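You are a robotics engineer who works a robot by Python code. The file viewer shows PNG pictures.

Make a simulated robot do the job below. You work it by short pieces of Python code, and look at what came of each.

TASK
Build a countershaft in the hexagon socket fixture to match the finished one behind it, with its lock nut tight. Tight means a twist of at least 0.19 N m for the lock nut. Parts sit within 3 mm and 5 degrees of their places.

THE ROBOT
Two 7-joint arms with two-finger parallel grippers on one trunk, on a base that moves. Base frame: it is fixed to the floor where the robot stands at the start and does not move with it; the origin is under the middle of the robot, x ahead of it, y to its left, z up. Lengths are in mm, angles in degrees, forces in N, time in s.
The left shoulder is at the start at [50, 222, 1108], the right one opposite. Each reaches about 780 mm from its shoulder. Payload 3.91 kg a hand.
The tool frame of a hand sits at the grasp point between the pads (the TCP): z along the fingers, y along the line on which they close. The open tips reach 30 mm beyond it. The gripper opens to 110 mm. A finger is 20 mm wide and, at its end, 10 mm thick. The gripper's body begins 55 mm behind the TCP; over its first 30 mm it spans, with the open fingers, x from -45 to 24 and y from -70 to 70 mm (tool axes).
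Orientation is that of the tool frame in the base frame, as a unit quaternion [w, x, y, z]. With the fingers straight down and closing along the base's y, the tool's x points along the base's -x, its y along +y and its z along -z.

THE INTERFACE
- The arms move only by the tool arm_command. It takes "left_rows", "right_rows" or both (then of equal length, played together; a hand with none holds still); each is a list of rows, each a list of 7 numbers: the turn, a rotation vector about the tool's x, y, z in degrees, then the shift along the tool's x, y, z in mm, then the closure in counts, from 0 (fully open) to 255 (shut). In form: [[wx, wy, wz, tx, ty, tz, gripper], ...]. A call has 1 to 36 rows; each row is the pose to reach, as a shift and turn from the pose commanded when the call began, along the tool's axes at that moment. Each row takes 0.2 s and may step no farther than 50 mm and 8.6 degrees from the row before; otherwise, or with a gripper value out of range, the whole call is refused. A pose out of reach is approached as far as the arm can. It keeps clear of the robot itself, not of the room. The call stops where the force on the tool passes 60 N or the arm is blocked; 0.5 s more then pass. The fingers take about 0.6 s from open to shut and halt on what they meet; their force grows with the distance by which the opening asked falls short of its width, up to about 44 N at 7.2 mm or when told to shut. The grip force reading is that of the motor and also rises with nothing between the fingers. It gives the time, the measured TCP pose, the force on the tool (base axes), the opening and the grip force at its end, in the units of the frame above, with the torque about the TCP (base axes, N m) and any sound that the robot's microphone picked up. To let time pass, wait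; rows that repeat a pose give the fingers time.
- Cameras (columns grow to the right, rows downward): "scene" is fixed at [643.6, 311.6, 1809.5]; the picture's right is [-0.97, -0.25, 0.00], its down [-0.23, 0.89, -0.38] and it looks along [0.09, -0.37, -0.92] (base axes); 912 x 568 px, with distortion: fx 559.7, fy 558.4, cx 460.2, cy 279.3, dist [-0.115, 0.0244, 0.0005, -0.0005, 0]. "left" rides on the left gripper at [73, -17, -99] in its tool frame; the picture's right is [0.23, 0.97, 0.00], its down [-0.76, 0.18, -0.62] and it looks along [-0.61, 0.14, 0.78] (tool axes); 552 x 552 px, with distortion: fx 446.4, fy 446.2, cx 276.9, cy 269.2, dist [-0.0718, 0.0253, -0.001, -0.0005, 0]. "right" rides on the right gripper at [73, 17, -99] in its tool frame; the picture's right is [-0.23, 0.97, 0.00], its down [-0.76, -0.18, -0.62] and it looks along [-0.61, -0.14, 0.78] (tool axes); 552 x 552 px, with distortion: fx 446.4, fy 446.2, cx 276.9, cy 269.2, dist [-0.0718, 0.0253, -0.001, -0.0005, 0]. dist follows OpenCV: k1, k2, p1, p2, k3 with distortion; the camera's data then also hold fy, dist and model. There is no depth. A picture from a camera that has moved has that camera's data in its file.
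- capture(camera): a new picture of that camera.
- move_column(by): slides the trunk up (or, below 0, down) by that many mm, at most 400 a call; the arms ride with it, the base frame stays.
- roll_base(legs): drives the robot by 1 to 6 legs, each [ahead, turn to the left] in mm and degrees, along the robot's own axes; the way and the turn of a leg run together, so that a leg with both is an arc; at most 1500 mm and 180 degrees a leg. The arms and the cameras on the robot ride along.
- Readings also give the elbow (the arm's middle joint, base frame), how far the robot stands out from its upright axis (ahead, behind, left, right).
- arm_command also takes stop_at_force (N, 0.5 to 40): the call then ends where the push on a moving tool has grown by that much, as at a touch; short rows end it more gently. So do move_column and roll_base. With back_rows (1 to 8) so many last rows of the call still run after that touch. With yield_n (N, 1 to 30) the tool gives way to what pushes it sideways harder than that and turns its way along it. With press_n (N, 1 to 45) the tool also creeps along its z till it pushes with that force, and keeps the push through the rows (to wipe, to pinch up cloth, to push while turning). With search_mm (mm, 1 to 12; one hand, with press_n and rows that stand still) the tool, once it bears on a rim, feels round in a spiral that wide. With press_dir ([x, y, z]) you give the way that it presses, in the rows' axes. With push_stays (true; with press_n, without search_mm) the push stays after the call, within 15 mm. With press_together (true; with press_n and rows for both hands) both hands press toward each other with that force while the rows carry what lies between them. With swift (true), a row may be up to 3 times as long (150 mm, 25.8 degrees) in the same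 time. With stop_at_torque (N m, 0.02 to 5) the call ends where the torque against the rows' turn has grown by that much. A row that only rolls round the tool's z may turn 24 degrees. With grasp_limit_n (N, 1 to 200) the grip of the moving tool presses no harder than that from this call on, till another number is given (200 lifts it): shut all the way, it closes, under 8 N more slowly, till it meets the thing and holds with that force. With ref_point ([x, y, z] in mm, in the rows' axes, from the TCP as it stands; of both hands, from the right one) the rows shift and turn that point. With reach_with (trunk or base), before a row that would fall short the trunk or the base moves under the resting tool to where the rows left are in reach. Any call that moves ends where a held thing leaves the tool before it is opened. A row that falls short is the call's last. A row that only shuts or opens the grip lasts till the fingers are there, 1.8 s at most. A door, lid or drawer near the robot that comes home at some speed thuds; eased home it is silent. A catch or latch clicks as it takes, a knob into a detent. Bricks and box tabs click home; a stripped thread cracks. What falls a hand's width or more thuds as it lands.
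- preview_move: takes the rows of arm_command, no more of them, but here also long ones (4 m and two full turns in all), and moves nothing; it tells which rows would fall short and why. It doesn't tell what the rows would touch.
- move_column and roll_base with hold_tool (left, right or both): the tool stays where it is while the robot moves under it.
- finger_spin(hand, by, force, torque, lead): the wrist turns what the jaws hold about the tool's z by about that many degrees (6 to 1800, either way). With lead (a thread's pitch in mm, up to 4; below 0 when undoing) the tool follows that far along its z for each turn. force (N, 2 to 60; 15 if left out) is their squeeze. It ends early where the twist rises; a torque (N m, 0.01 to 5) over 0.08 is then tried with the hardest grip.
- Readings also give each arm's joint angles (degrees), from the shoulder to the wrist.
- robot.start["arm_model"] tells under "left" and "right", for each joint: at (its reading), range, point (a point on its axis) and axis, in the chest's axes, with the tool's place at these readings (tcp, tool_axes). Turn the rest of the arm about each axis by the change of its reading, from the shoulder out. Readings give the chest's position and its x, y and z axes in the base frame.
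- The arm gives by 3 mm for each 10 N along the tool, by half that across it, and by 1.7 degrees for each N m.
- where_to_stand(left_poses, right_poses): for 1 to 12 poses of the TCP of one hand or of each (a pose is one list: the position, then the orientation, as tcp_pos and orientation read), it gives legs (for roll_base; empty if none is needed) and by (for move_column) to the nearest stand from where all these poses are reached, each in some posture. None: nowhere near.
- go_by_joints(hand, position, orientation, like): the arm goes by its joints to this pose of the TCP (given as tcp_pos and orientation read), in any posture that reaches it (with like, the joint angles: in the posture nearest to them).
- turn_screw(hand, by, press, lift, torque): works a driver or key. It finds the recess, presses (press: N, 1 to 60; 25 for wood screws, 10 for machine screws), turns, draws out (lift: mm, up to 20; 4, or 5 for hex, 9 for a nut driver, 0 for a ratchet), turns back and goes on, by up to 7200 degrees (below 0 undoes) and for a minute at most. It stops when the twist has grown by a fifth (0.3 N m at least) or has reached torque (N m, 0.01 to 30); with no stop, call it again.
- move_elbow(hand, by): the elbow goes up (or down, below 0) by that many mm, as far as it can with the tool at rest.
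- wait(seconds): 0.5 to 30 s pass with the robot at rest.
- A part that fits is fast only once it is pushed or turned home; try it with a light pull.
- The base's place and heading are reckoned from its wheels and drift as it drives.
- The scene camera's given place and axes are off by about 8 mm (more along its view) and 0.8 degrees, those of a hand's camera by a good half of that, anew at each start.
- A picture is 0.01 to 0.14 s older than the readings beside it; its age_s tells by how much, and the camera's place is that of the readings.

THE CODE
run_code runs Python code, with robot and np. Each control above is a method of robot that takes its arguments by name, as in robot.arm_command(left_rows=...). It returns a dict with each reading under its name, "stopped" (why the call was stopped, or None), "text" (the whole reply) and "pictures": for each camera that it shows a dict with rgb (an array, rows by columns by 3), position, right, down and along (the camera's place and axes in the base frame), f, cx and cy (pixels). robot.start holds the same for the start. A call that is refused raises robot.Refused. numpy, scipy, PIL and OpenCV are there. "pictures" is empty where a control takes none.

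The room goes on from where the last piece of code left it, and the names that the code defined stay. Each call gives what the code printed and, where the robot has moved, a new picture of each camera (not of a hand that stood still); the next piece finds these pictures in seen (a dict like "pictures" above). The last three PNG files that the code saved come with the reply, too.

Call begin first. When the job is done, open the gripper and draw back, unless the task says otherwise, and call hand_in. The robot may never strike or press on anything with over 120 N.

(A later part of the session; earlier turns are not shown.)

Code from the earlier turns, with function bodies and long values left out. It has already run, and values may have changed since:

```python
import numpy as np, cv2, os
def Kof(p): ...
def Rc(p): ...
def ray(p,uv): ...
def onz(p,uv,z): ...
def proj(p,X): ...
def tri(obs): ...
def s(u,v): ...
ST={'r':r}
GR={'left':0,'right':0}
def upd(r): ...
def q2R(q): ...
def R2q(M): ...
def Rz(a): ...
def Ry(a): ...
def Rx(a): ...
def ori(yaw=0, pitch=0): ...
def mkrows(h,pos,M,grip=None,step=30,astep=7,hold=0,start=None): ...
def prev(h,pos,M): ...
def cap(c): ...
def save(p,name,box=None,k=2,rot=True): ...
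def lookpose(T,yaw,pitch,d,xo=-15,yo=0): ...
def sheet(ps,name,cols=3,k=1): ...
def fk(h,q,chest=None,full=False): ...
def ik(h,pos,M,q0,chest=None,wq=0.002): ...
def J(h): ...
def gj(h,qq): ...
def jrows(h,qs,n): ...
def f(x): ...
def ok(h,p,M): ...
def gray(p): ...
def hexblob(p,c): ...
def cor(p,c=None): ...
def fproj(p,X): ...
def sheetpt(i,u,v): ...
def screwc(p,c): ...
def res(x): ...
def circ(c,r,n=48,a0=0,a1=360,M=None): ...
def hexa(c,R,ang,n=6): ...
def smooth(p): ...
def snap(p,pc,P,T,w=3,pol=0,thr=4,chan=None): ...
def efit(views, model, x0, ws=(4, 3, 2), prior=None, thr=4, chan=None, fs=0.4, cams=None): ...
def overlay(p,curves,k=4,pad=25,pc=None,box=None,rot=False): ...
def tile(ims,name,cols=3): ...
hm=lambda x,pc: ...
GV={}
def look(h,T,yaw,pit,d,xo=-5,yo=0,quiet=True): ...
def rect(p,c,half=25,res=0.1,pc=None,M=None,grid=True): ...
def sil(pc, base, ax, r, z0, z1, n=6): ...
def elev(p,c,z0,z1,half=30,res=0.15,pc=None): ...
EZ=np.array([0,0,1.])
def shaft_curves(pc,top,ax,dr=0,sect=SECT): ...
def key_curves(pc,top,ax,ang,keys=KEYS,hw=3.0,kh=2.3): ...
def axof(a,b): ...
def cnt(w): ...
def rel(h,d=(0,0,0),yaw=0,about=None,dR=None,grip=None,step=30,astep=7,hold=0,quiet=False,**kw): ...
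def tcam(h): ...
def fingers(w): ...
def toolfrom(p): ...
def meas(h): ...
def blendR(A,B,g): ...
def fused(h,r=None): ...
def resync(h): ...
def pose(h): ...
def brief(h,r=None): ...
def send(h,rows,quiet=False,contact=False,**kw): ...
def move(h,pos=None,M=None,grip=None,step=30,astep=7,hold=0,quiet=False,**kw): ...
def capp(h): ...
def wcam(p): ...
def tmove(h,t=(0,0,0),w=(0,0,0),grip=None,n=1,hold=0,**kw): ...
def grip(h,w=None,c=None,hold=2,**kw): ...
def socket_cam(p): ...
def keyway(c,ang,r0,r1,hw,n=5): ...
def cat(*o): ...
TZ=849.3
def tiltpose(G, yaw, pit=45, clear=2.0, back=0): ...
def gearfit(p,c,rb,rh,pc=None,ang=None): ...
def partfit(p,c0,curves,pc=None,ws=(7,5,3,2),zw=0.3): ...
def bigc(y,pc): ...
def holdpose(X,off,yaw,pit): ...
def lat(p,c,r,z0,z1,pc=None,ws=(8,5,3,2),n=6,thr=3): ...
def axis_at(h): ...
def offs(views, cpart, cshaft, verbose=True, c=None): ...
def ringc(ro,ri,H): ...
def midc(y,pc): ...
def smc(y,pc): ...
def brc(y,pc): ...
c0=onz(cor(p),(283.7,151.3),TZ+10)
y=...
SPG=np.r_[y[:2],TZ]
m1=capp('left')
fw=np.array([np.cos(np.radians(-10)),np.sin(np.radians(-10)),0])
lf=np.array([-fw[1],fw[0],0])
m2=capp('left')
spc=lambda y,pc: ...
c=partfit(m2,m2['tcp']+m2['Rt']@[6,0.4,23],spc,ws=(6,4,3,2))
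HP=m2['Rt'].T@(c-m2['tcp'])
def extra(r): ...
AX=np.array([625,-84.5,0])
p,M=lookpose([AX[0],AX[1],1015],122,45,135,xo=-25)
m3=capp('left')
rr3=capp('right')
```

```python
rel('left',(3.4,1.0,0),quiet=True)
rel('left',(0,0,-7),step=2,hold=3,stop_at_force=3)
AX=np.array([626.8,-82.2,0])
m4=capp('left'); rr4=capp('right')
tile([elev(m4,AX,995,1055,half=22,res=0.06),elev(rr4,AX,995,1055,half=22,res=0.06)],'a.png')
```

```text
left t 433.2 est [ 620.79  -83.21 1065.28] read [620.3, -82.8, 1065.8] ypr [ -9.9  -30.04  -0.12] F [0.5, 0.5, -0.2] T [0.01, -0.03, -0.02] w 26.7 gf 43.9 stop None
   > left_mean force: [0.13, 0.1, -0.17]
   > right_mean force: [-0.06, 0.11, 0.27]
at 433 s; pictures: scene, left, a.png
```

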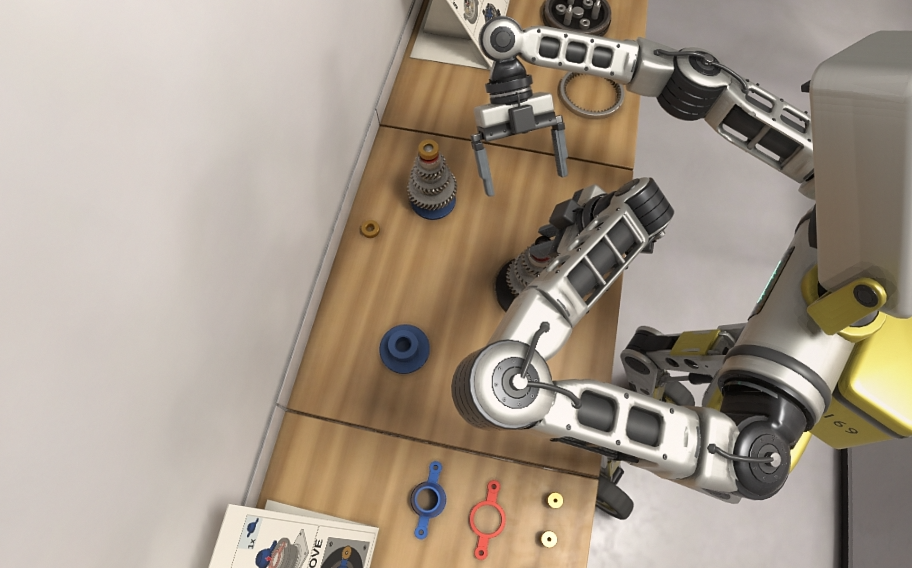

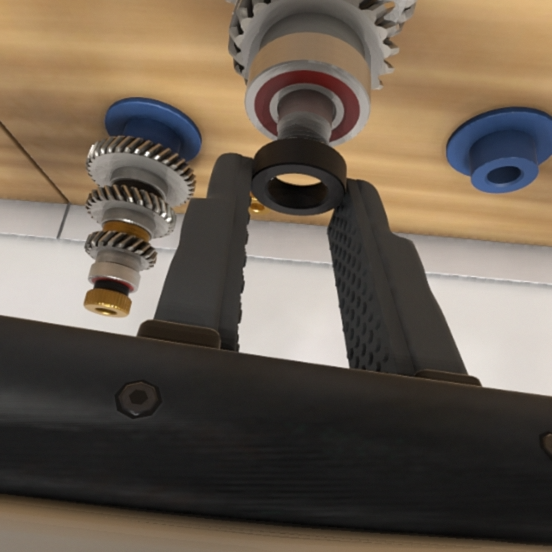

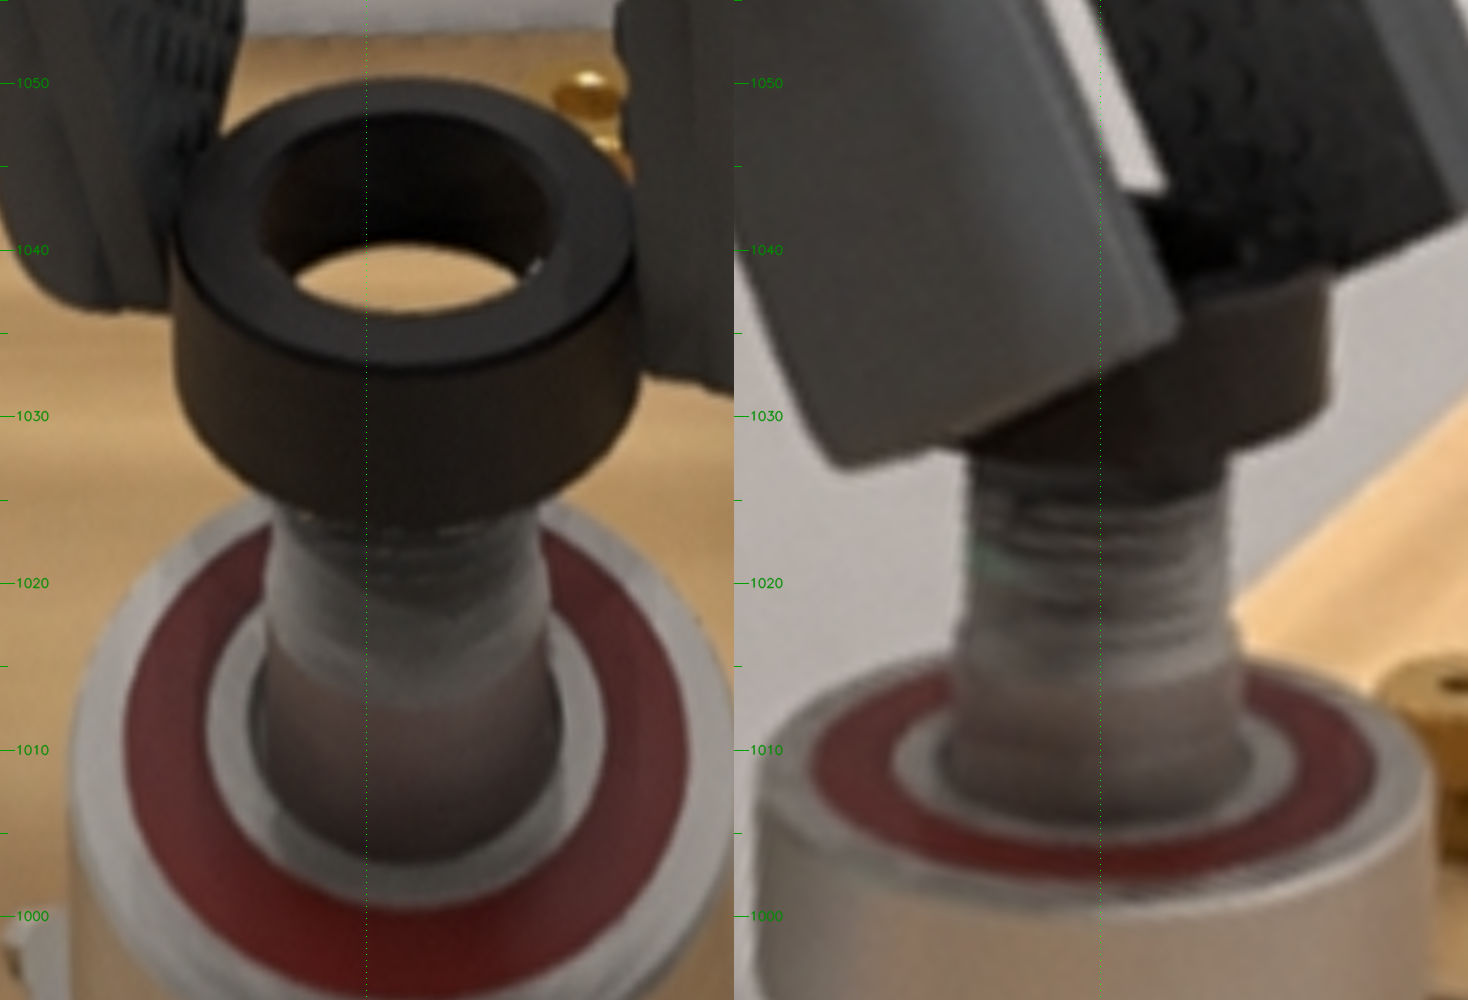

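```python
rel('left',(0,0,-14),step=1.0,hold=2,stop_at_force=4,contact=True)
if not ST['r']['stopped']: rel('left',(0,0,-11),step=1.0,hold=1,stop_at_force=5,contact=True)
m5=capp('left'); rr5=capp('right')
tile([elev(m5,AX,990,1045,half=22,res=0.06),elev(rr5,AX,990,1045,half=22,res=0.06)],'a.png')
```

```text
left t 436.6 est [ 620.79  -83.21 1051.28] read [620.2, -82.4, 1049.9] ypr [ -9.9  -30.04  -0.12] F [-0.6, 1.1, -0.7] T [0.0, 0.03, -0.01] w 26.7 gf 43.7 stop None
   > left_mean force: [0.11, -0.32, -0.31]
   > right_mean force: [-0.06, 0.08, -0.18]
left t 439.2 est [ 621.4  -83.6 1042.7] read [621.4, -83.6, 1042.7] ypr [ -9.8  -30.04  -0.22] F [0.2, -0.4, -0.5] T [0.02, -0.03, 0.02] w 26.7 gf 44.0 stop stopped in row 10 (left hand): the force on the tool changed by as much as was asked; the commanded pose now lies on the row's line, as far along as the tool got
   > stopped in row 10 (left hand): the force on the tool changed by as much as was asked; the commanded pose now lies on the row's line, as far along as the tool got
at 439 s; pictures: scene, left, a.png
```

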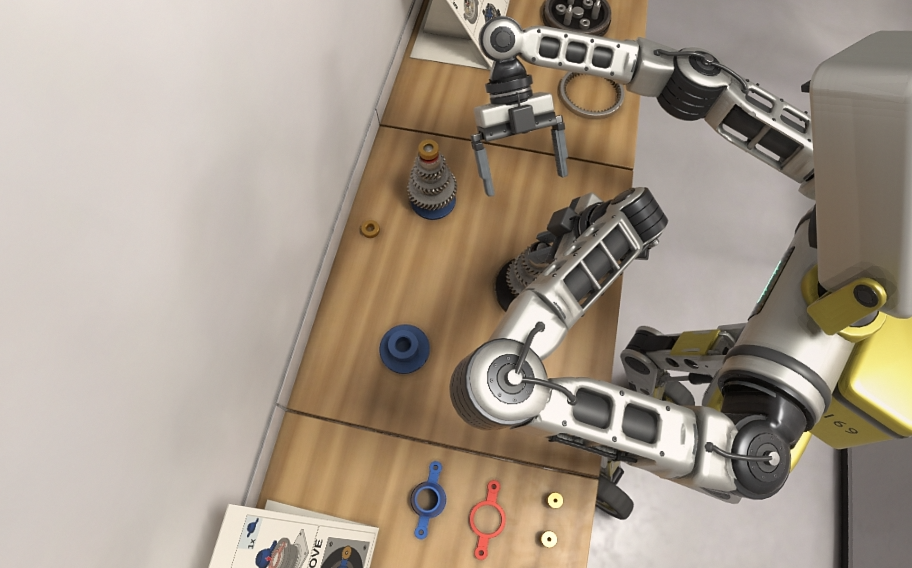

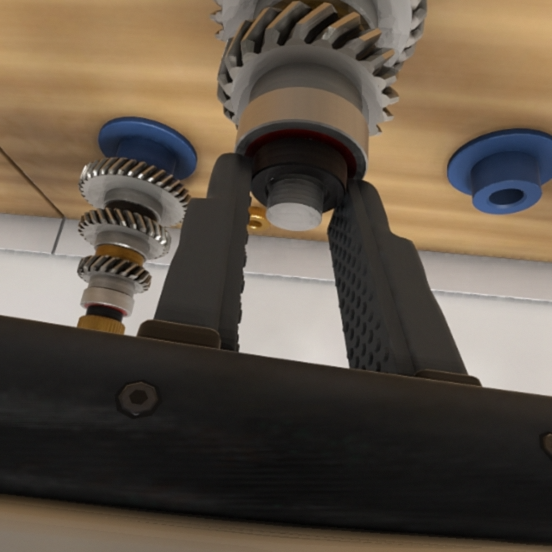

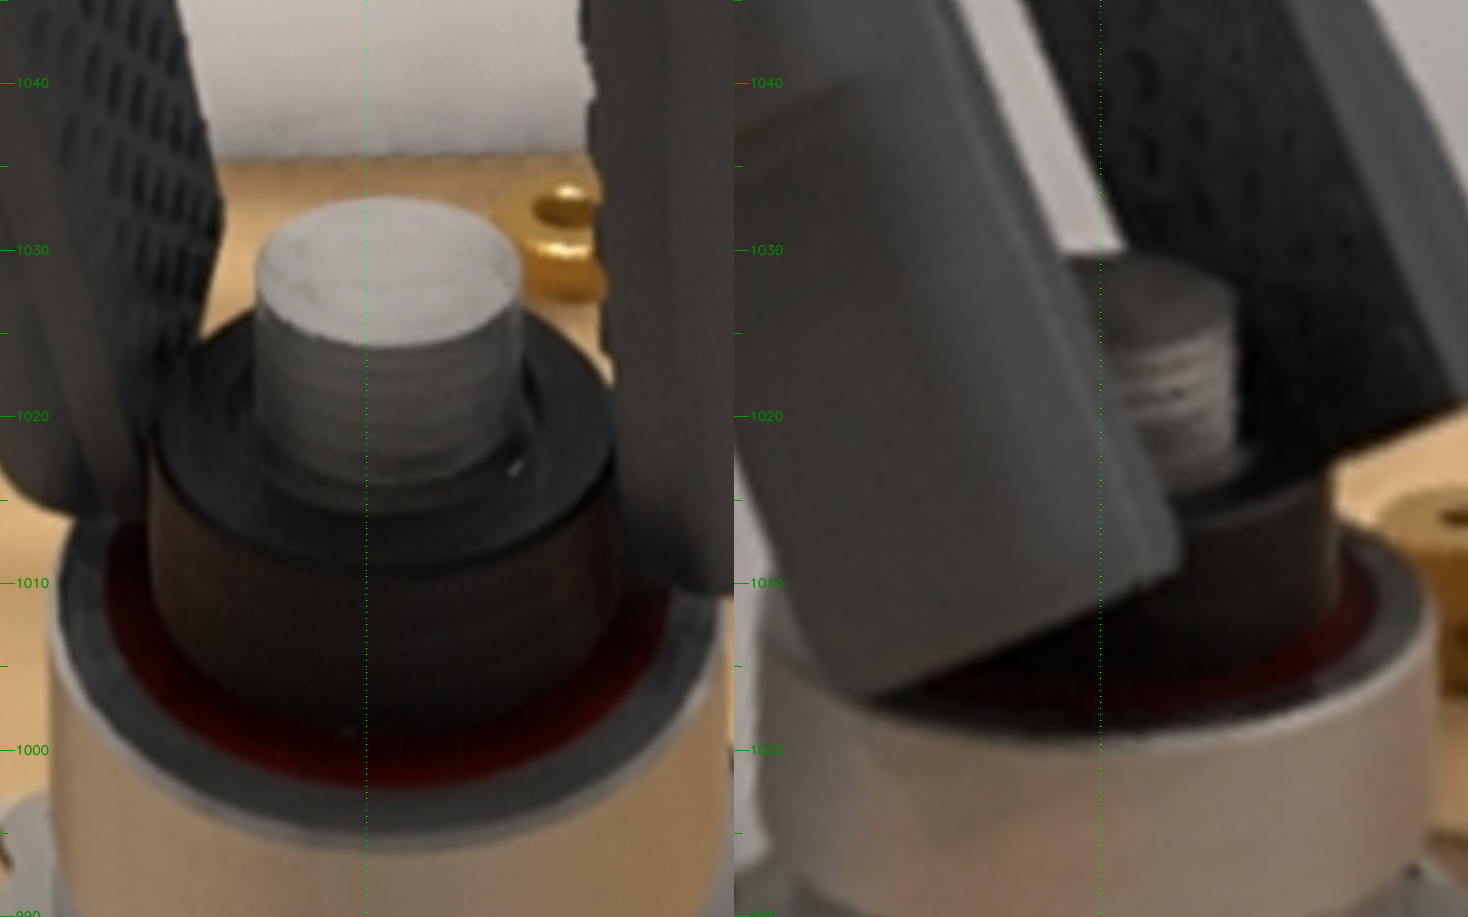

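```python
grip('left',w=52,hold=3)
tmove('left',(0,0,-55),n=5,quiet=True)
move('right',[610,-280,1110],ori(100,40),quiet=True)
move('left',[700,-10,1095],ori(-25,32),quiet=True)
move('left',[820,-20,1030],ori(-33,38),quiet=True)
NUT0=np.array([950,-126,TZ])
p,M=tiltpose(NUT0,-35,40,back=10)
if ok('left',p+[0,0,45],M): move('left',p+[0,0,45],M,grip=cnt(54),hold=2,step=15)
print(J('left'),ST['r']['chest position'])
n0=capp('left')
```

```text
left t 440.4 est [ 621.4  -83.6 1042.7] read [621.4, -83.6, 1042.7] ypr [ -9.8  -30.04  -0.22] F [0.3, -0.4, -0.6] T [-0.02, 0.0, -0.04] w 52.6 gf 0.2 stop None
   > left_mean force: [0.05, -0.07, 0.1]
   > right_mean force: [-0.18, 0.0, 0.07]
left t 449.0 est [ 932.51 -113.82  925.93] read [933.4, -114.7, 926.8] ypr [-34.99 -39.96   0.03] F [0.2, -0.6, -0.4] T [-0.01, 0.01, -0.04] w 53.8 gf 0.1 stop None
   > left_mean force: [0.59, -0.05, -0.45]
   > right_mean force: [0.45, 0.12, -0.03]
[  82.7   23.7  -97.2   56.  -109.6   41.6 -149.3] [228.5, 0.1, 1170.9]
at 449 s; pictures: scene, right, left
```

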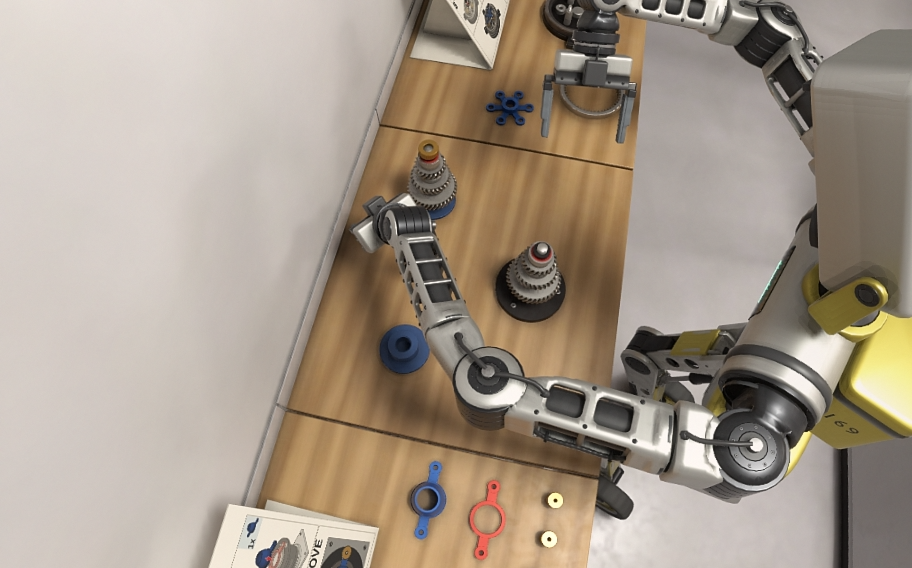

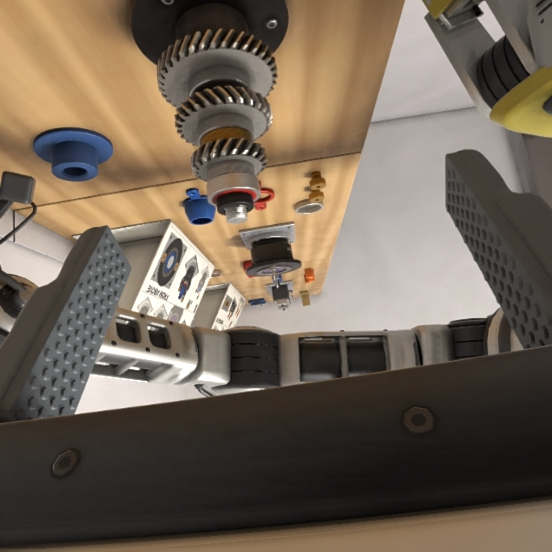

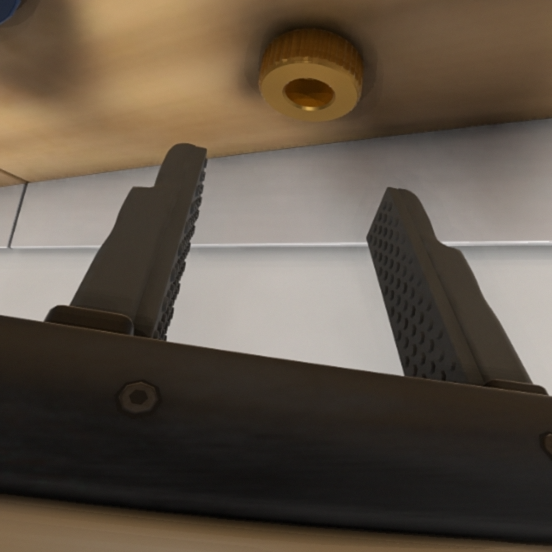

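```python
pc=wcam(n0); c0=onz(pc,(309.5,93),TZ+12)
y=efit([n0],lambda y,pc: cat(circ([y[0],y[1],TZ+12],y[2]),circ([y[0],y[1],TZ+12],y[3])),[*c0[:2],17,8.3],ws=(4,3,2),cams=[pc]); print(c0,y,efit.med)
print(onz(cor(n0),(309.5,93),TZ+12),'edge',onz(pc,(330,143),TZ),onz(pc,(540,120),TZ))
NG=np.r_[y[:2],TZ]
p,M=tiltpose(NG,-35,40,back=0.3)
B=np.array([[x,yy,z] for x in (-45,24) for yy in (-70,70) for z in (-55,-85)])@M.T+p
print('body',B,np.linalg.norm(B[:,:2]-[853,-223],axis=1))
print('tips',np.array([[x,yy,30] for x in (-10,10) for yy in (-38,38)])@M.T+p)
tile([overlay(n0,[circ([y[0],y[1],TZ+12],y[2])[0],circ([y[0],y[1],TZ+12],y[3])[0]],k=6,pc=pc)],'a.png')
```

```text
[ 954.43 -126.11  861.3 ] [ 954.18 -126.4    17.77    8.44] 0.2022091183703053
[ 954.3  -125.58  861.3 ] edge [1009.49 -138.74  849.3 ] [1005.58  -51.06  849.3 ]
body [[ 903.54 -176.39  951.77]
 [ 887.75 -165.33  974.75]
 [ 983.84  -61.71  951.77]
 [ 968.05  -50.65  974.75]
 [ 860.24 -146.08  907.41]
 [ 844.45 -135.02  930.4 ]
 [ 940.54  -31.4   907.41]
 [ 924.75  -20.34  930.4 ]] [ 68.75  67.32 207.69 207.22  77.26  88.4  210.66 214.99]
tips [[ 944.69 -166.14  864.16]
 [ 988.28 -103.89  864.16]
 [ 932.14 -157.35  851.3 ]
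 [ 975.73  -95.1   851.3 ]]
at 449 s; pictures: a.png
```

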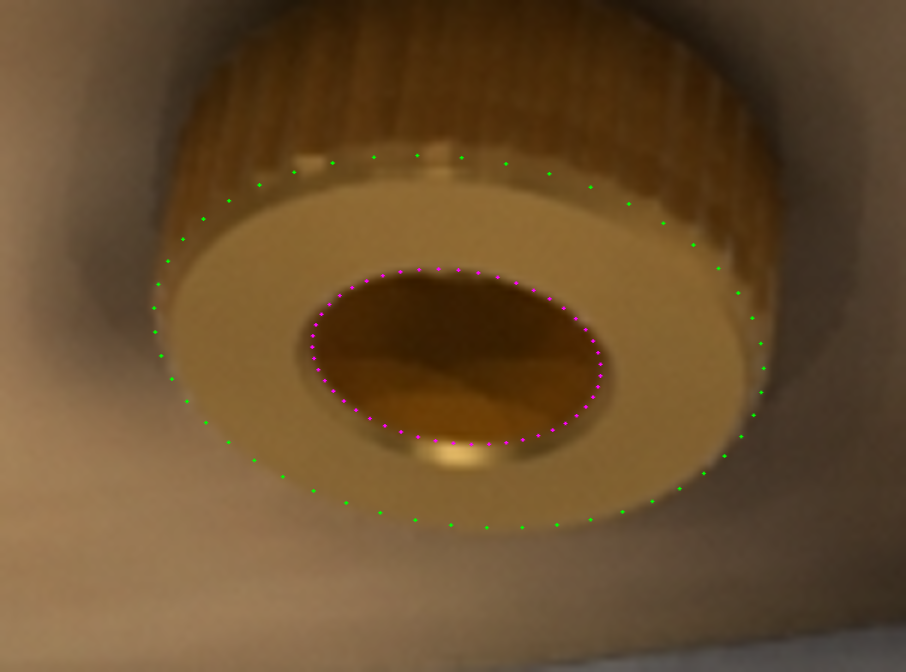

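```python
if ok('left',p,M):
    move('left',p+[0,0,7],M,step=6,hold=1,stop_at_force=3,quiet=True)
    if not ST['r']['stopped']:
        r=rel('left',(0,0,-13),step=1.0,stop_at_force=2.5)
        rel('left',(0,0,1.2),hold=3)
n1=capp('left')
nc=lambda y,pc: cat(circ(y,16.8,48),circ(y,9.0,32),sil(pc,y,EZ,18,-10,-2,6))
c=partfit(n1,NG+[0,0,12],nc,ws=(8,5,3,2)); print(c,efit.med, n1['Rt'].T@(c-n1['tcp']))
print('corner',n1['tcp']+n1['Rt']@[10,0,30])
tile([overlay(n1,[nc(c,wcam(n1))[0]]+[n1['tcp']+f_@n1['Rt'].T for f_ in fingers(56)],k=4,pc=wcam(n1))],'a.png')
```

```text
left t 453.9 est [ 944.  -121.   879.8] read [944.0, -121.0, 879.8] ypr [-35.31 -39.86   0.05] F [0.3, 0.7, 1.2] T [-0.01, -0.01, 0.01] w 53.8 gf 0.0 stop stopped in row 12 (left hand): the force on the tool changed by as much as was asked; the commanded pose now lies on the row's line, as far along as the tool got
   > stopped in row 12 (left hand): the force on the tool changed by as much as was asked; the commanded pose now lies on the row's line, as far along as the tool got
left t 454.8 est [ 943.75 -120.9   880.5 ] read [943.5, -120.8, 880.0] ypr [-35.33 -39.85   0.12] F [-1.1, -0.3, 0.4] T [0.05, -0.01, 0.01] w 53.8 gf 0.0 stop None
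   > left_mean force: [-0.34, 0.21, 0.14]
   > right_mean force: [0.11, 0.27, -0.05]
[ 953.77 -126.22  863.25] 0.23907942508182056 [ 2.41  1.41 20.46]
corner [ 953.2  -127.53  851.06]
at 455 s; pictures: scene, left, a.png
```

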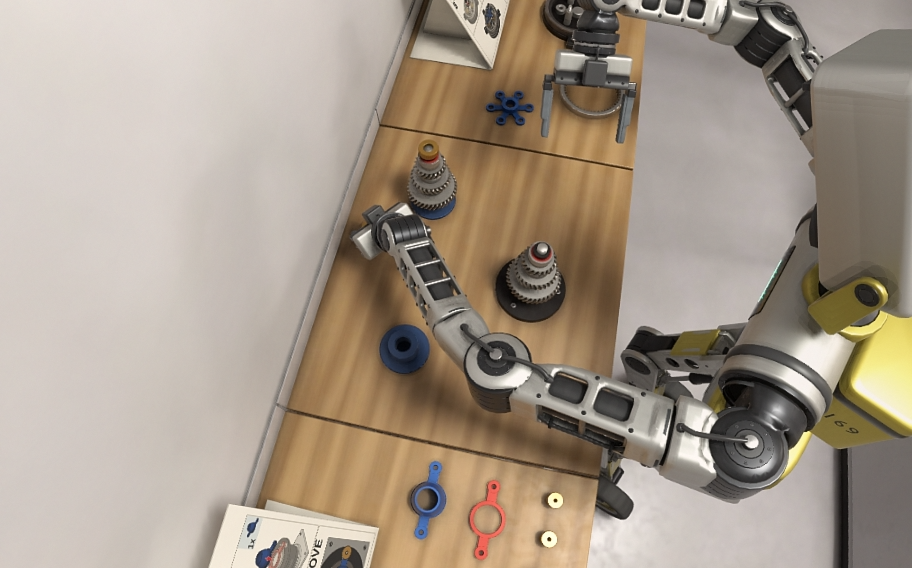

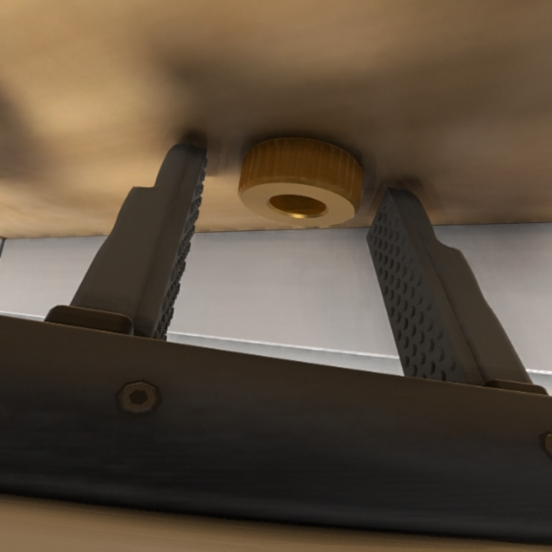

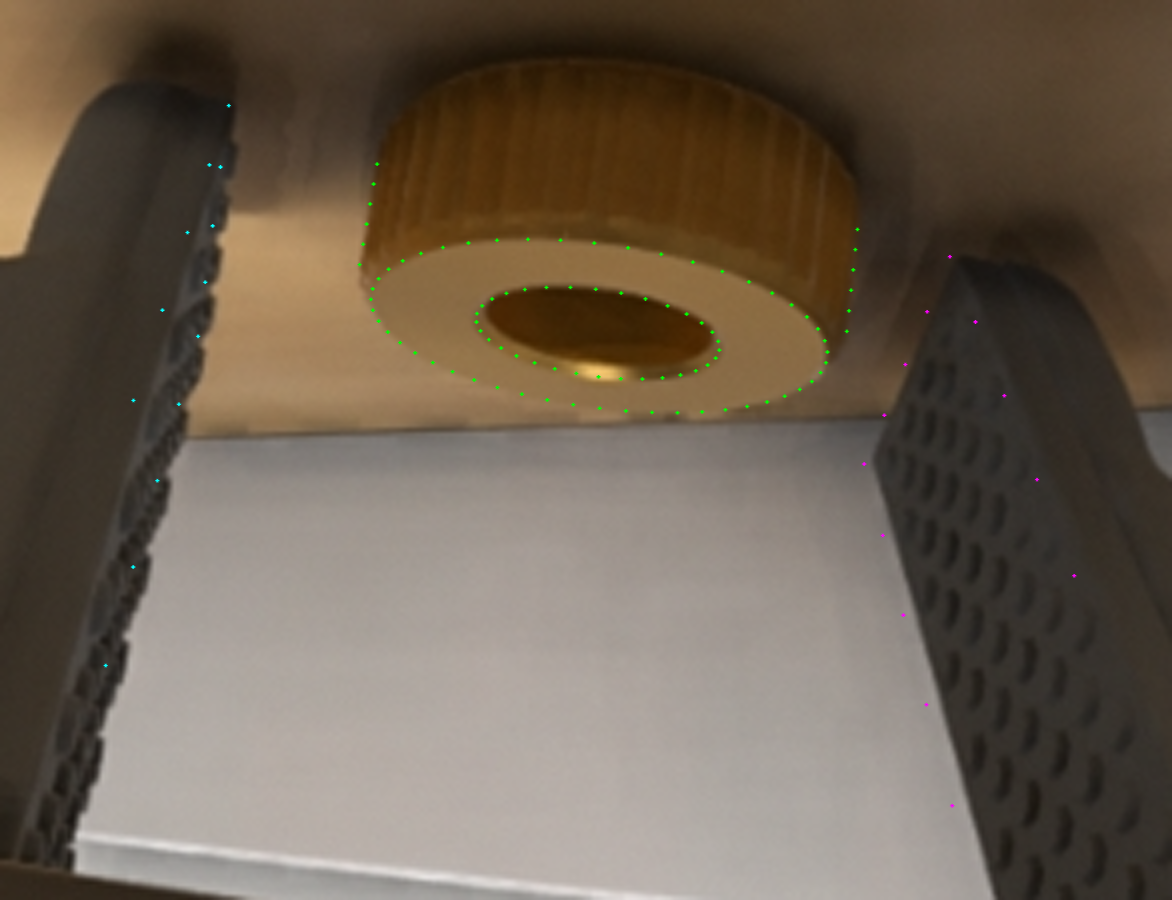

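```python
tmove('left',(0,0.9,0),grip=cnt(44),hold=2,quiet=True)
grip('left',c=255,hold=3,contact=True)
rel('left',(-4,3,22),step=6,hold=1,quiet=True)
n2=capp('left')
c=partfit(n2,n2['tcp']+n2['Rt']@[2.4,0.5,20.5],nc,ws=(5,3,2)); HN=n2['Rt'].T@(c-n2['tcp']); print(efit.med,HN)
rel('left',(-45,45,65),step=12,quiet=True)
p,M=holdpose([715,50,TZ+12],HN,-35,40)
if ok('left',p+[0,0,85],M):
    move('left',p+[0,0,85],M,step=20,quiet=True)
    move('left',p+[0,0,8],M,step=12,hold=1,quiet=True)
    rel('left',(0,0,-14),step=1.0,stop_at_force=3)
```

```text
left t 457.0 est [ 944.01 -120.21  880.2 ] read [943.6, -120.3, 879.5] ypr [-35.26 -39.97  -0.02] F [0.0, -1.2, 0.0] T [-0.01, 0.01, 0.01] w 32.9 gf 43.8 stop None
   > left_mean force: [0.06, -0.14, 0.01]
   > right_mean force: [0.03, 0.21, -0.05]
0.20107545617880937 [ 2.11  0.67 20.83]
left t 467.5 est [705.4  56.8 879.3] read [705.4, 56.8, 879.3] ypr [-34.71 -39.92   0.1 ] F [-0.7, 0.7, 0.4] T [-0.02, 0.04, 0.01] w 32.9 gf 44.0 stop stopped in row 10 (left hand): the force on the tool changed by as much as was asked; the commanded pose now lies on the row's line, as far along as the tool got
   > stopped in row 10 (left hand): the force on the tool changed by as much as was asked; the commanded pose now lies on the row's line, as far along as the tool got
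at 468 s; pictures: scene, left
```

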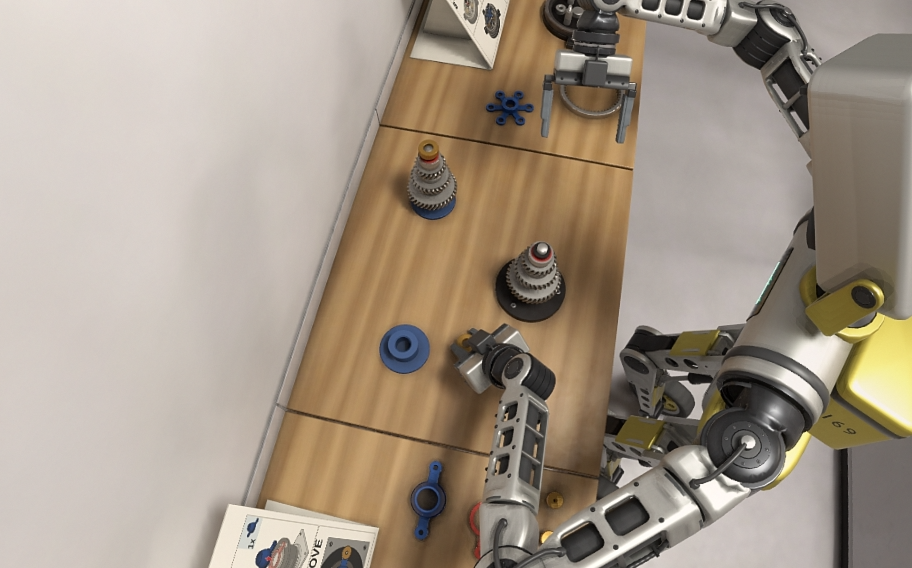

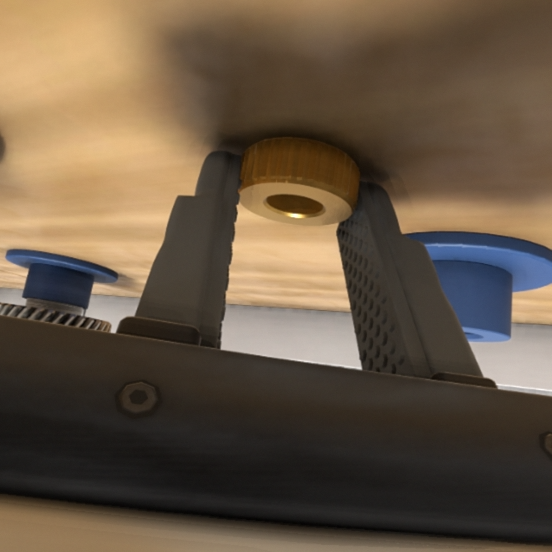

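```python
grip('left',w=56,hold=3,quiet=True)
rel('left',(0,0,45),step=12,quiet=True)
move('left',[715,50,925],ori(60,0),step=15,astep=6,hold=3); print(J('left'))
n3=capp('left')
c=partfit(n3,[715.5,50,TZ+13],nc,ws=(8,5,3,2),zw=1); print(c,efit.med,n3['Rt'].T@(c-n3['tcp']))
tile([overlay(n3,[nc(c,wcam(n3))[0]],k=5,pc=wcam(n3))],'a.png')
```

```text
left t 474.0 est [715.12  50.15 925.1 ] read [715.5, 50.6, 925.4] ypr [59.94  0.05 -0.04] F [-0.3, 0.7, 0.7] T [0.01, 0.03, 0.0] w 56.0 gf 0.0 stop None
   > left_mean force: [0.08, -0.21, -0.27]
   > right_mean force: [-0.12, -0.15, -0.06]
[ 82.5  53.3 -90.1 106.  -95.8  85.2 -45. ]
[714.5   49.4  863.01] 0.2726769904343642 [ 0.9   0.2  62.09]
at 474 s; pictures: scene, left, a.png
```

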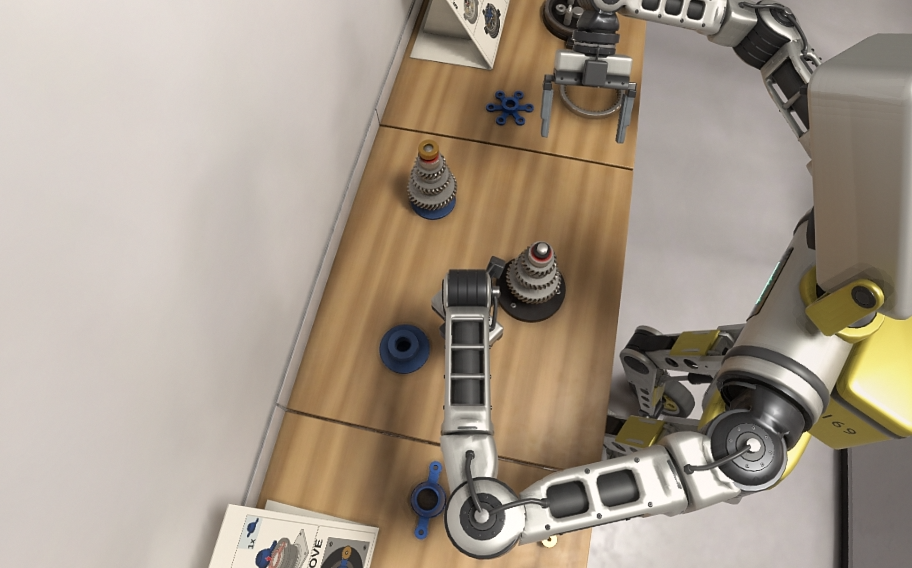

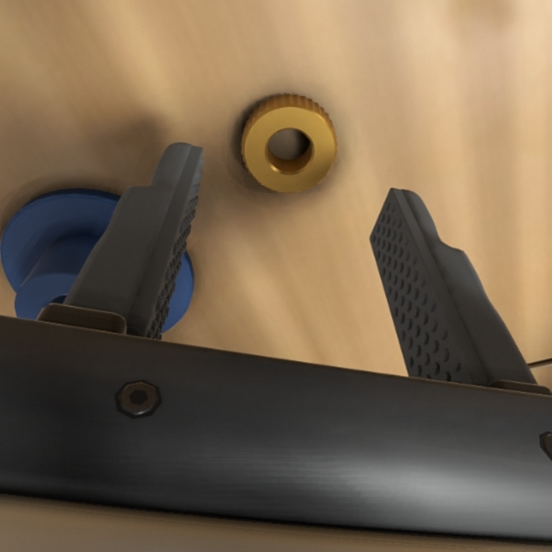

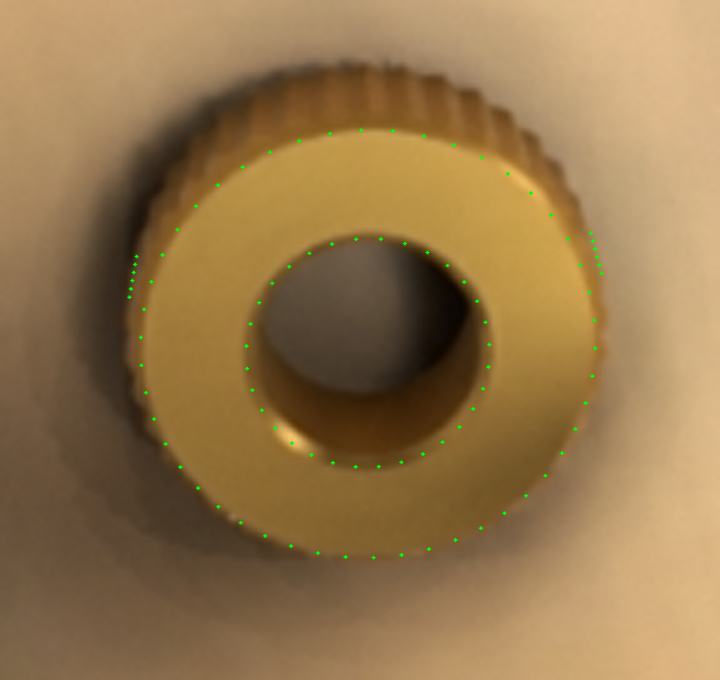

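```python
move('left',[714.8,49.6,886],ori(60,0),step=10,hold=1,stop_at_force=4,quiet=True)
if not ST['r']['stopped']:
    rel('left',(0,0,-12),step=1.0,stop_at_force=2.5)
    rel('left',(0,0,2.0),hold=2,quiet=True)
def nutin(h='left',g=(0,0.5,19)):
    p=capp(h); c=partfit(p,p['tcp']+p['Rt']@np.array(g,float),nc,ws=(6,4,3,2),zw=0.3); t=p['Rt'].T@(c-p['tcp']); print('nut in tool',t,round(efit.med,2)); return p,c,t
nutin()
grip('left',w=40,hold=1,quiet=True); grip('left',w=30.5,hold=3,contact=True); nutin()
grip('left',w=50,hold=2,quiet=True)
tmove('left',w=(0,0,90),n=9,hold=2); n4,c,t=nutin()
tile([overlay(n4,[nc(c,wcam(n4))[0]],k=5,pc=wcam(n4))],'a.png')
```

```text
left t 478.0 est [715.   48.  879.5] read [715.0, 48.0, 879.5] ypr [59.75  0.11 -0.2 ] F [-0.1, 0.2, 0.8] T [0.01, 0.0, 0.0] w 56.0 gf 0.0 stop stopped in row 8 (left hand): the force on the tool changed by as much as was asked; the commanded pose now lies on the row's line, as far along as the tool got
   > stopped in row 8 (left hand): the force on the tool changed by as much as was asked; the commanded pose now lies on the row's line, as far along as the tool got
nut in tool [-0.12  1.22 18.37] 0.33
left t 480.7 est [714.9   48.23 880.87] read [714.9, 48.4, 880.5] ypr [59.75  0.11 -0.2 ] F [-0.7, 0.6, 0.6] T [0.0, -0.04, -0.04] w 33.2 gf 13.4 stop None
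   > left_mean force: [-0.33, -0.04, -0.18]
   > right_mean force: [0.05, -0.24, -0.14]
nut in tool [ 0.02  0.47 18.1 ] 0.37
left t 484.0 est [714.74  48.36 881.16] read [714.1, 48.7, 882.7] ypr [-30.26  -0.17  -0.04] F [-0.8, -0.4, 0.8] T [0.0, -0.01, -0.01] w 50.5 gf 0.0 stop None
   > left_mean force: [-0.68, -0.1, -0.02]
   > right_mean force: [0.07, 0.06, -0.37]
nut in tool [-0.21  1.21 19.84] 0.35
at 484 s; pictures: scene, left, a.png
```

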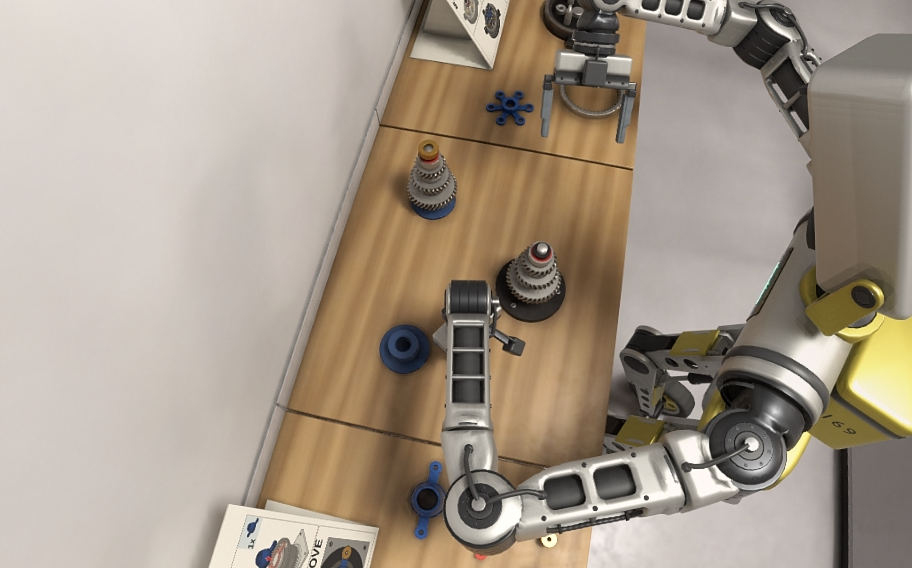

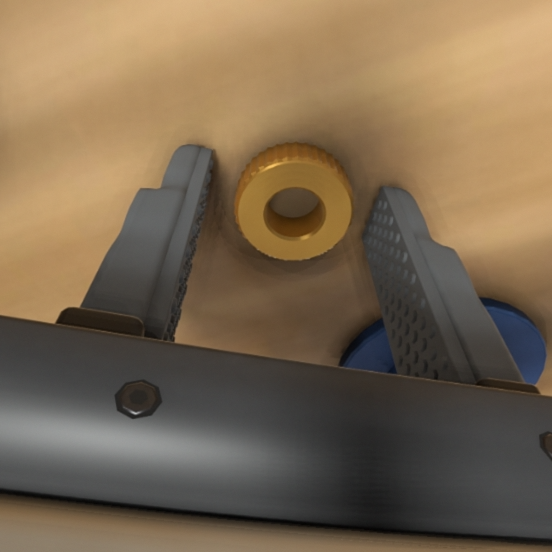

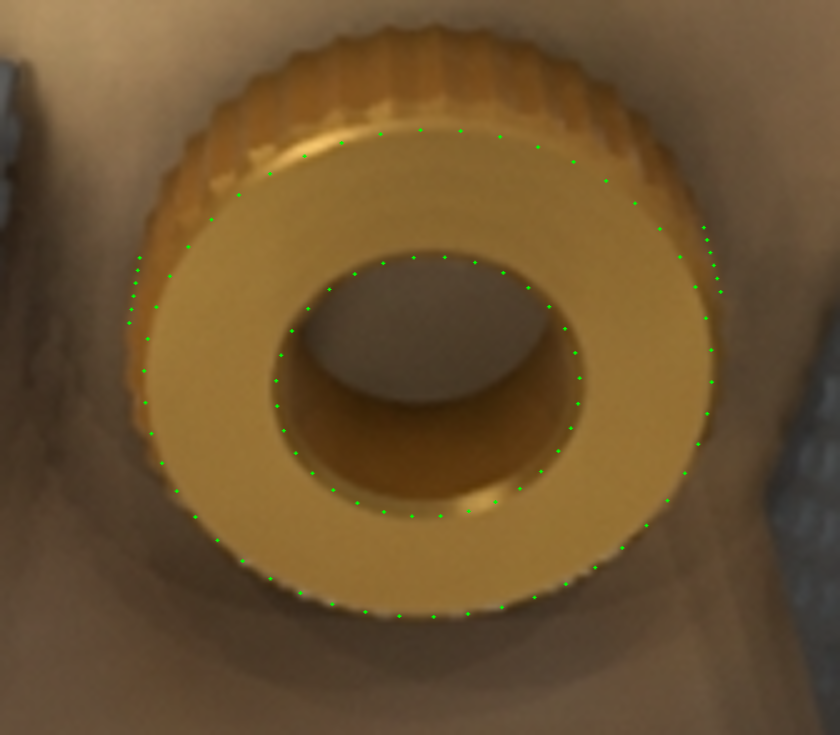

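```python
print(pose('left')); print(GR)
p=capp('left')
from PIL import Image
Image.fromarray(p['rgb']).save('a.png')
```

```text
(array([714.74,  48.36, 881.16]), array([[-0.86,  0.5 ,  0.  ],
       [ 0.5 ,  0.86, -0.  ],
       [-0.  , -0.  , -1.  ]]))
{'left': 139, 'right': 0}
at 484 s; pictures: a.png
```

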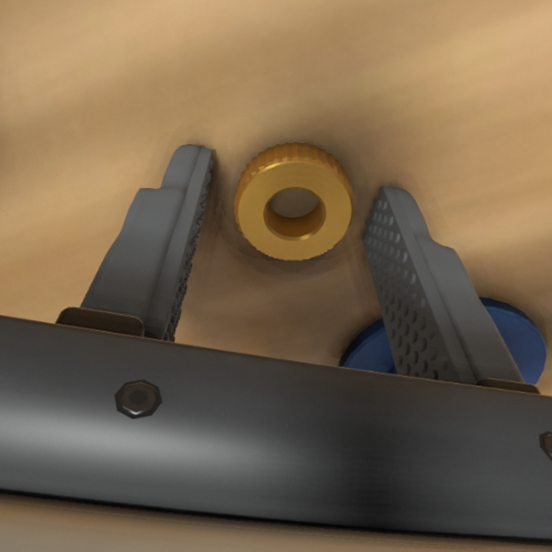

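```python
r=tmove('left',(0,0.6,0.6))
r=grip('left',c=255,hold=4,contact=True)
p,c,t=nutin()
r=rel('left',(0,0,40),step=10,hold=1)
p,c,t=nutin()
print(r['text'])
```

```text
left t 484.3 est [714.83  48.9  880.99] read [714.0, 49.0, 882.7] ypr [-30.23  -0.15   0.02] F [-0.2, 0.7, -0.2] T [-0.01, 0.0, 0.01] w 50.5 gf 0.1 stop None
left t 485.7 est [714.83  48.9  880.99] read [714.1, 49.4, 883.0] ypr [-30.23  -0.15   0.02] F [-0.2, 0.0, 0.2] T [0.02, -0.03, 0.0] w 32.7 gf 43.8 stop None
   > left_mean force: [-0.12, 0.07, -0.09]
   > right_mean force: [-0.02, 0.03, 0.06]
nut in tool [ 0.24  0.19 17.5 ] 0.45
left t 486.9 est [714.57  49.3  921.09] read [713.5, 50.9, 921.5] ypr [-30.19  -0.13   0.04] F [1.0, -0.8, -0.6] T [0.0, -0.04, -0.03] w 32.7 gf 43.8 stop None
nut in tool [-0.2   0.33 17.99] 0.36
time_s: 486.9
left_tcp_pos: [713.5, 50.9, 921.5]
left_orientation: [0.001, 0.259, 0.966, 0.001]
left_contact_force: [1.0, -0.8, -0.6]
left_torque: [0.0, -0.04, -0.03]
left_width: 32.7
left_grasp_force: 43.8
left_joint angles: [84.2, 53.2, -92.9, 106.3, -95.6, 83.8, -134.3]
left_elbow: [625.9, 320.7, 1143.9]
right_tcp_pos: [610.5, -280.2, 1112.7]
right_orientation: [-0.22, 0.72, -0.603, -0.263]
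right_contact_force: [0.3, -0.2, 0.0]
right_torque: [0.01, 0.05, 0.0]
right_width: 109.9
right_grasp_force: 0.0
right_joint angles: [94.8, 36.8, -79.8, 77.1, 130.6, -95.0, -74.8]
right_elbow: [359.7, -471.4, 1188.8]
left joints allow a turn about the tool's z of: [30.0, -300.0]
trunk travel left (down, up): [-407.0, 75.0]
robot x, y, heading: [230.1, -0.5, -22.5]
stands out: [581.0, 293.0, 512.0, 452.0]
chest position: [228.7, -1.1, 1165.1]
chest axes: [[0.9255, -0.3788, 0.0001], [0.3788, 0.9255, 0.0], [0.0, 0.0001, 1.0]]
stops so far: 1
at 487 s; pictures: scene, left
```

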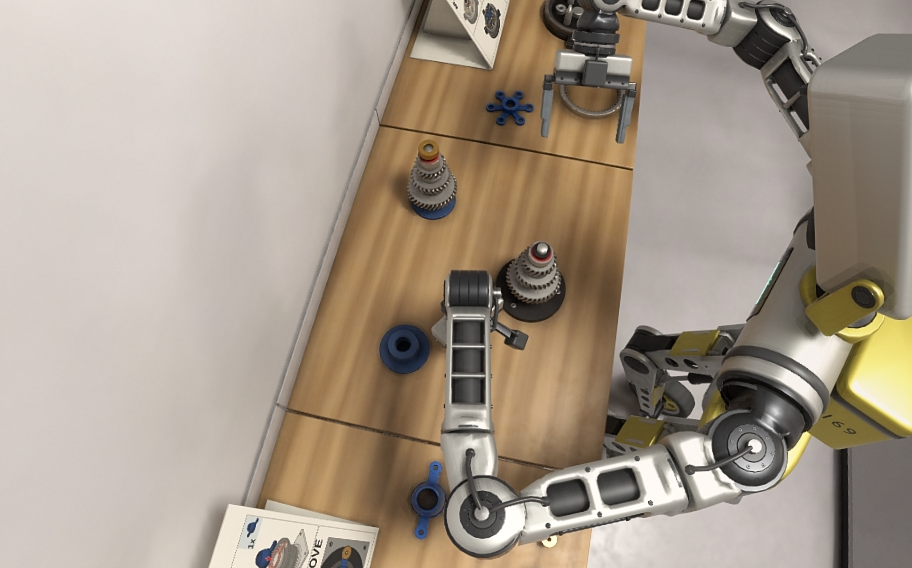

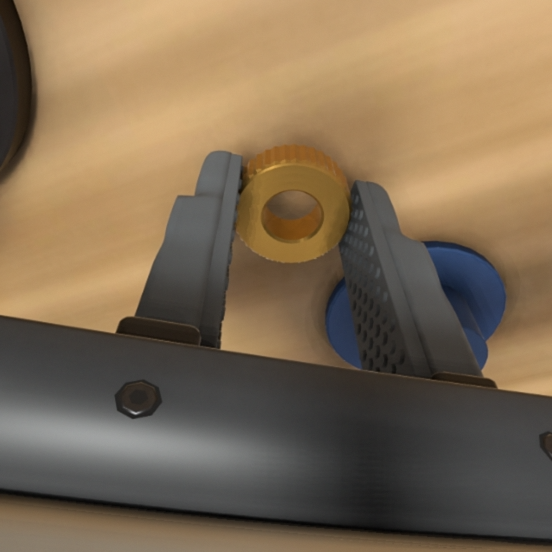

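```python
AX=np.array([626.8,-83.3])
print(ok('left',[714.6,49.3,1085],ori(-30,0)))
for yw in (0,20,40,60): print(yw, ok('left',[AX[0],AX[1],1075],ori(yw,0)))
r=move('left',[714.6,49.3,1085],ori(-20,0),step=25)
print(J('left'))
```

```text
True
0 True
20 True
40 True
60 True
left t 488.7 est [ 714.56   49.24 1085.46] read [714.4, 49.0, 1087.3] ypr [-20.03   0.     0.02] F [-1.0, -0.7, -0.7] T [-0.03, -0.01, 0.01] w 32.7 gf 44.2 stop None
[ 100.1   51.3  -82.7  103.1  -80.2  103.3 -124.5]
at 489 s; pictures: scene, left
```

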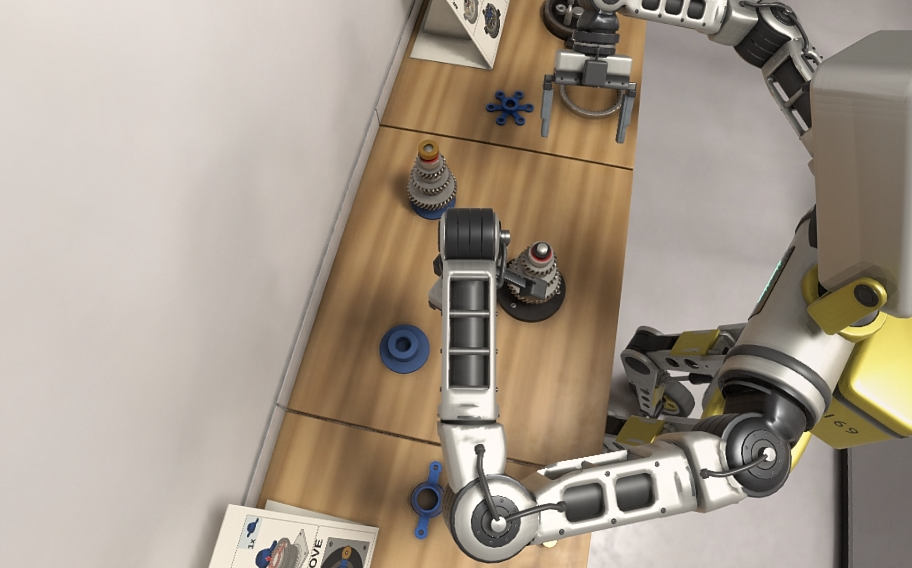

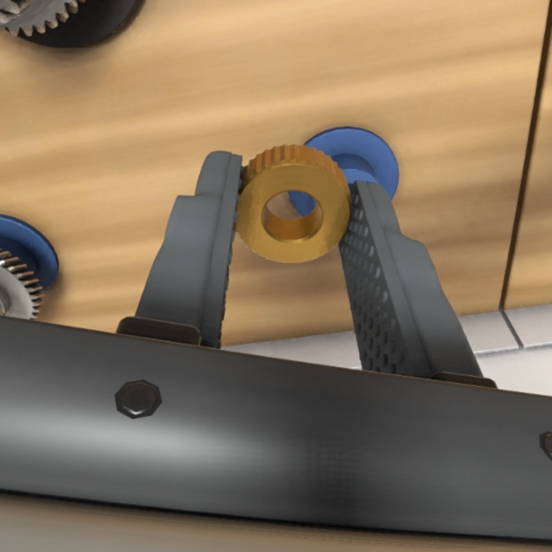

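```python
r=move('left',[AX[0],AX[1],1085],ori(15,0),step=25,astep=6)
r=move('left',[AX[0],AX[1],1072],ori(15,0),step=6,hold=1)
print(J('left'))
pr,Mr=lookpose([AX[0],AX[1],1025],122,45,150,xo=-25)
print(pr, ok('right',pr,Mr))
r=move('right',pr,Mr,step=20,hold=1)
pl=capp('left'); pR=capp('right')
tile([elev(pl,AX,1000,1065,half=32),elev(pR,AX,1000,1065,half=32)],'a.png')
```

```text
left t 490.5 est [ 627.04  -83.32 1084.82] read [628.0, -83.4, 1084.1] ypr [15.03  0.01 -0.05] F [-0.5, -0.3, -1.3] T [-0.03, 0.01, -0.04] w 32.7 gf 43.9 stop None
left t 491.5 est [ 627.08  -83.32 1072.16] read [628.2, -83.4, 1072.8] ypr [15.01  0.02  0.05] F [-0.7, -0.6, -1.3] T [0.04, 0.01, -0.02] w 32.7 gf 43.9 stop None
[100.7  28.6 -85.5 104.2 -78.2  97.2 -65.9]
[ 692.37 -188.24 1113.39] True
right t 493.4 est [ 692.36 -188.03 1113.41] read [692.3, -187.2, 1113.5] ypr [122.05 -44.99  -0.04] F [0.4, -0.7, -0.6] T [-0.01, 0.02, 0.01] w 109.9 gf 0.1 stop None
at 493 s; pictures: scene, right, left, a.png
```

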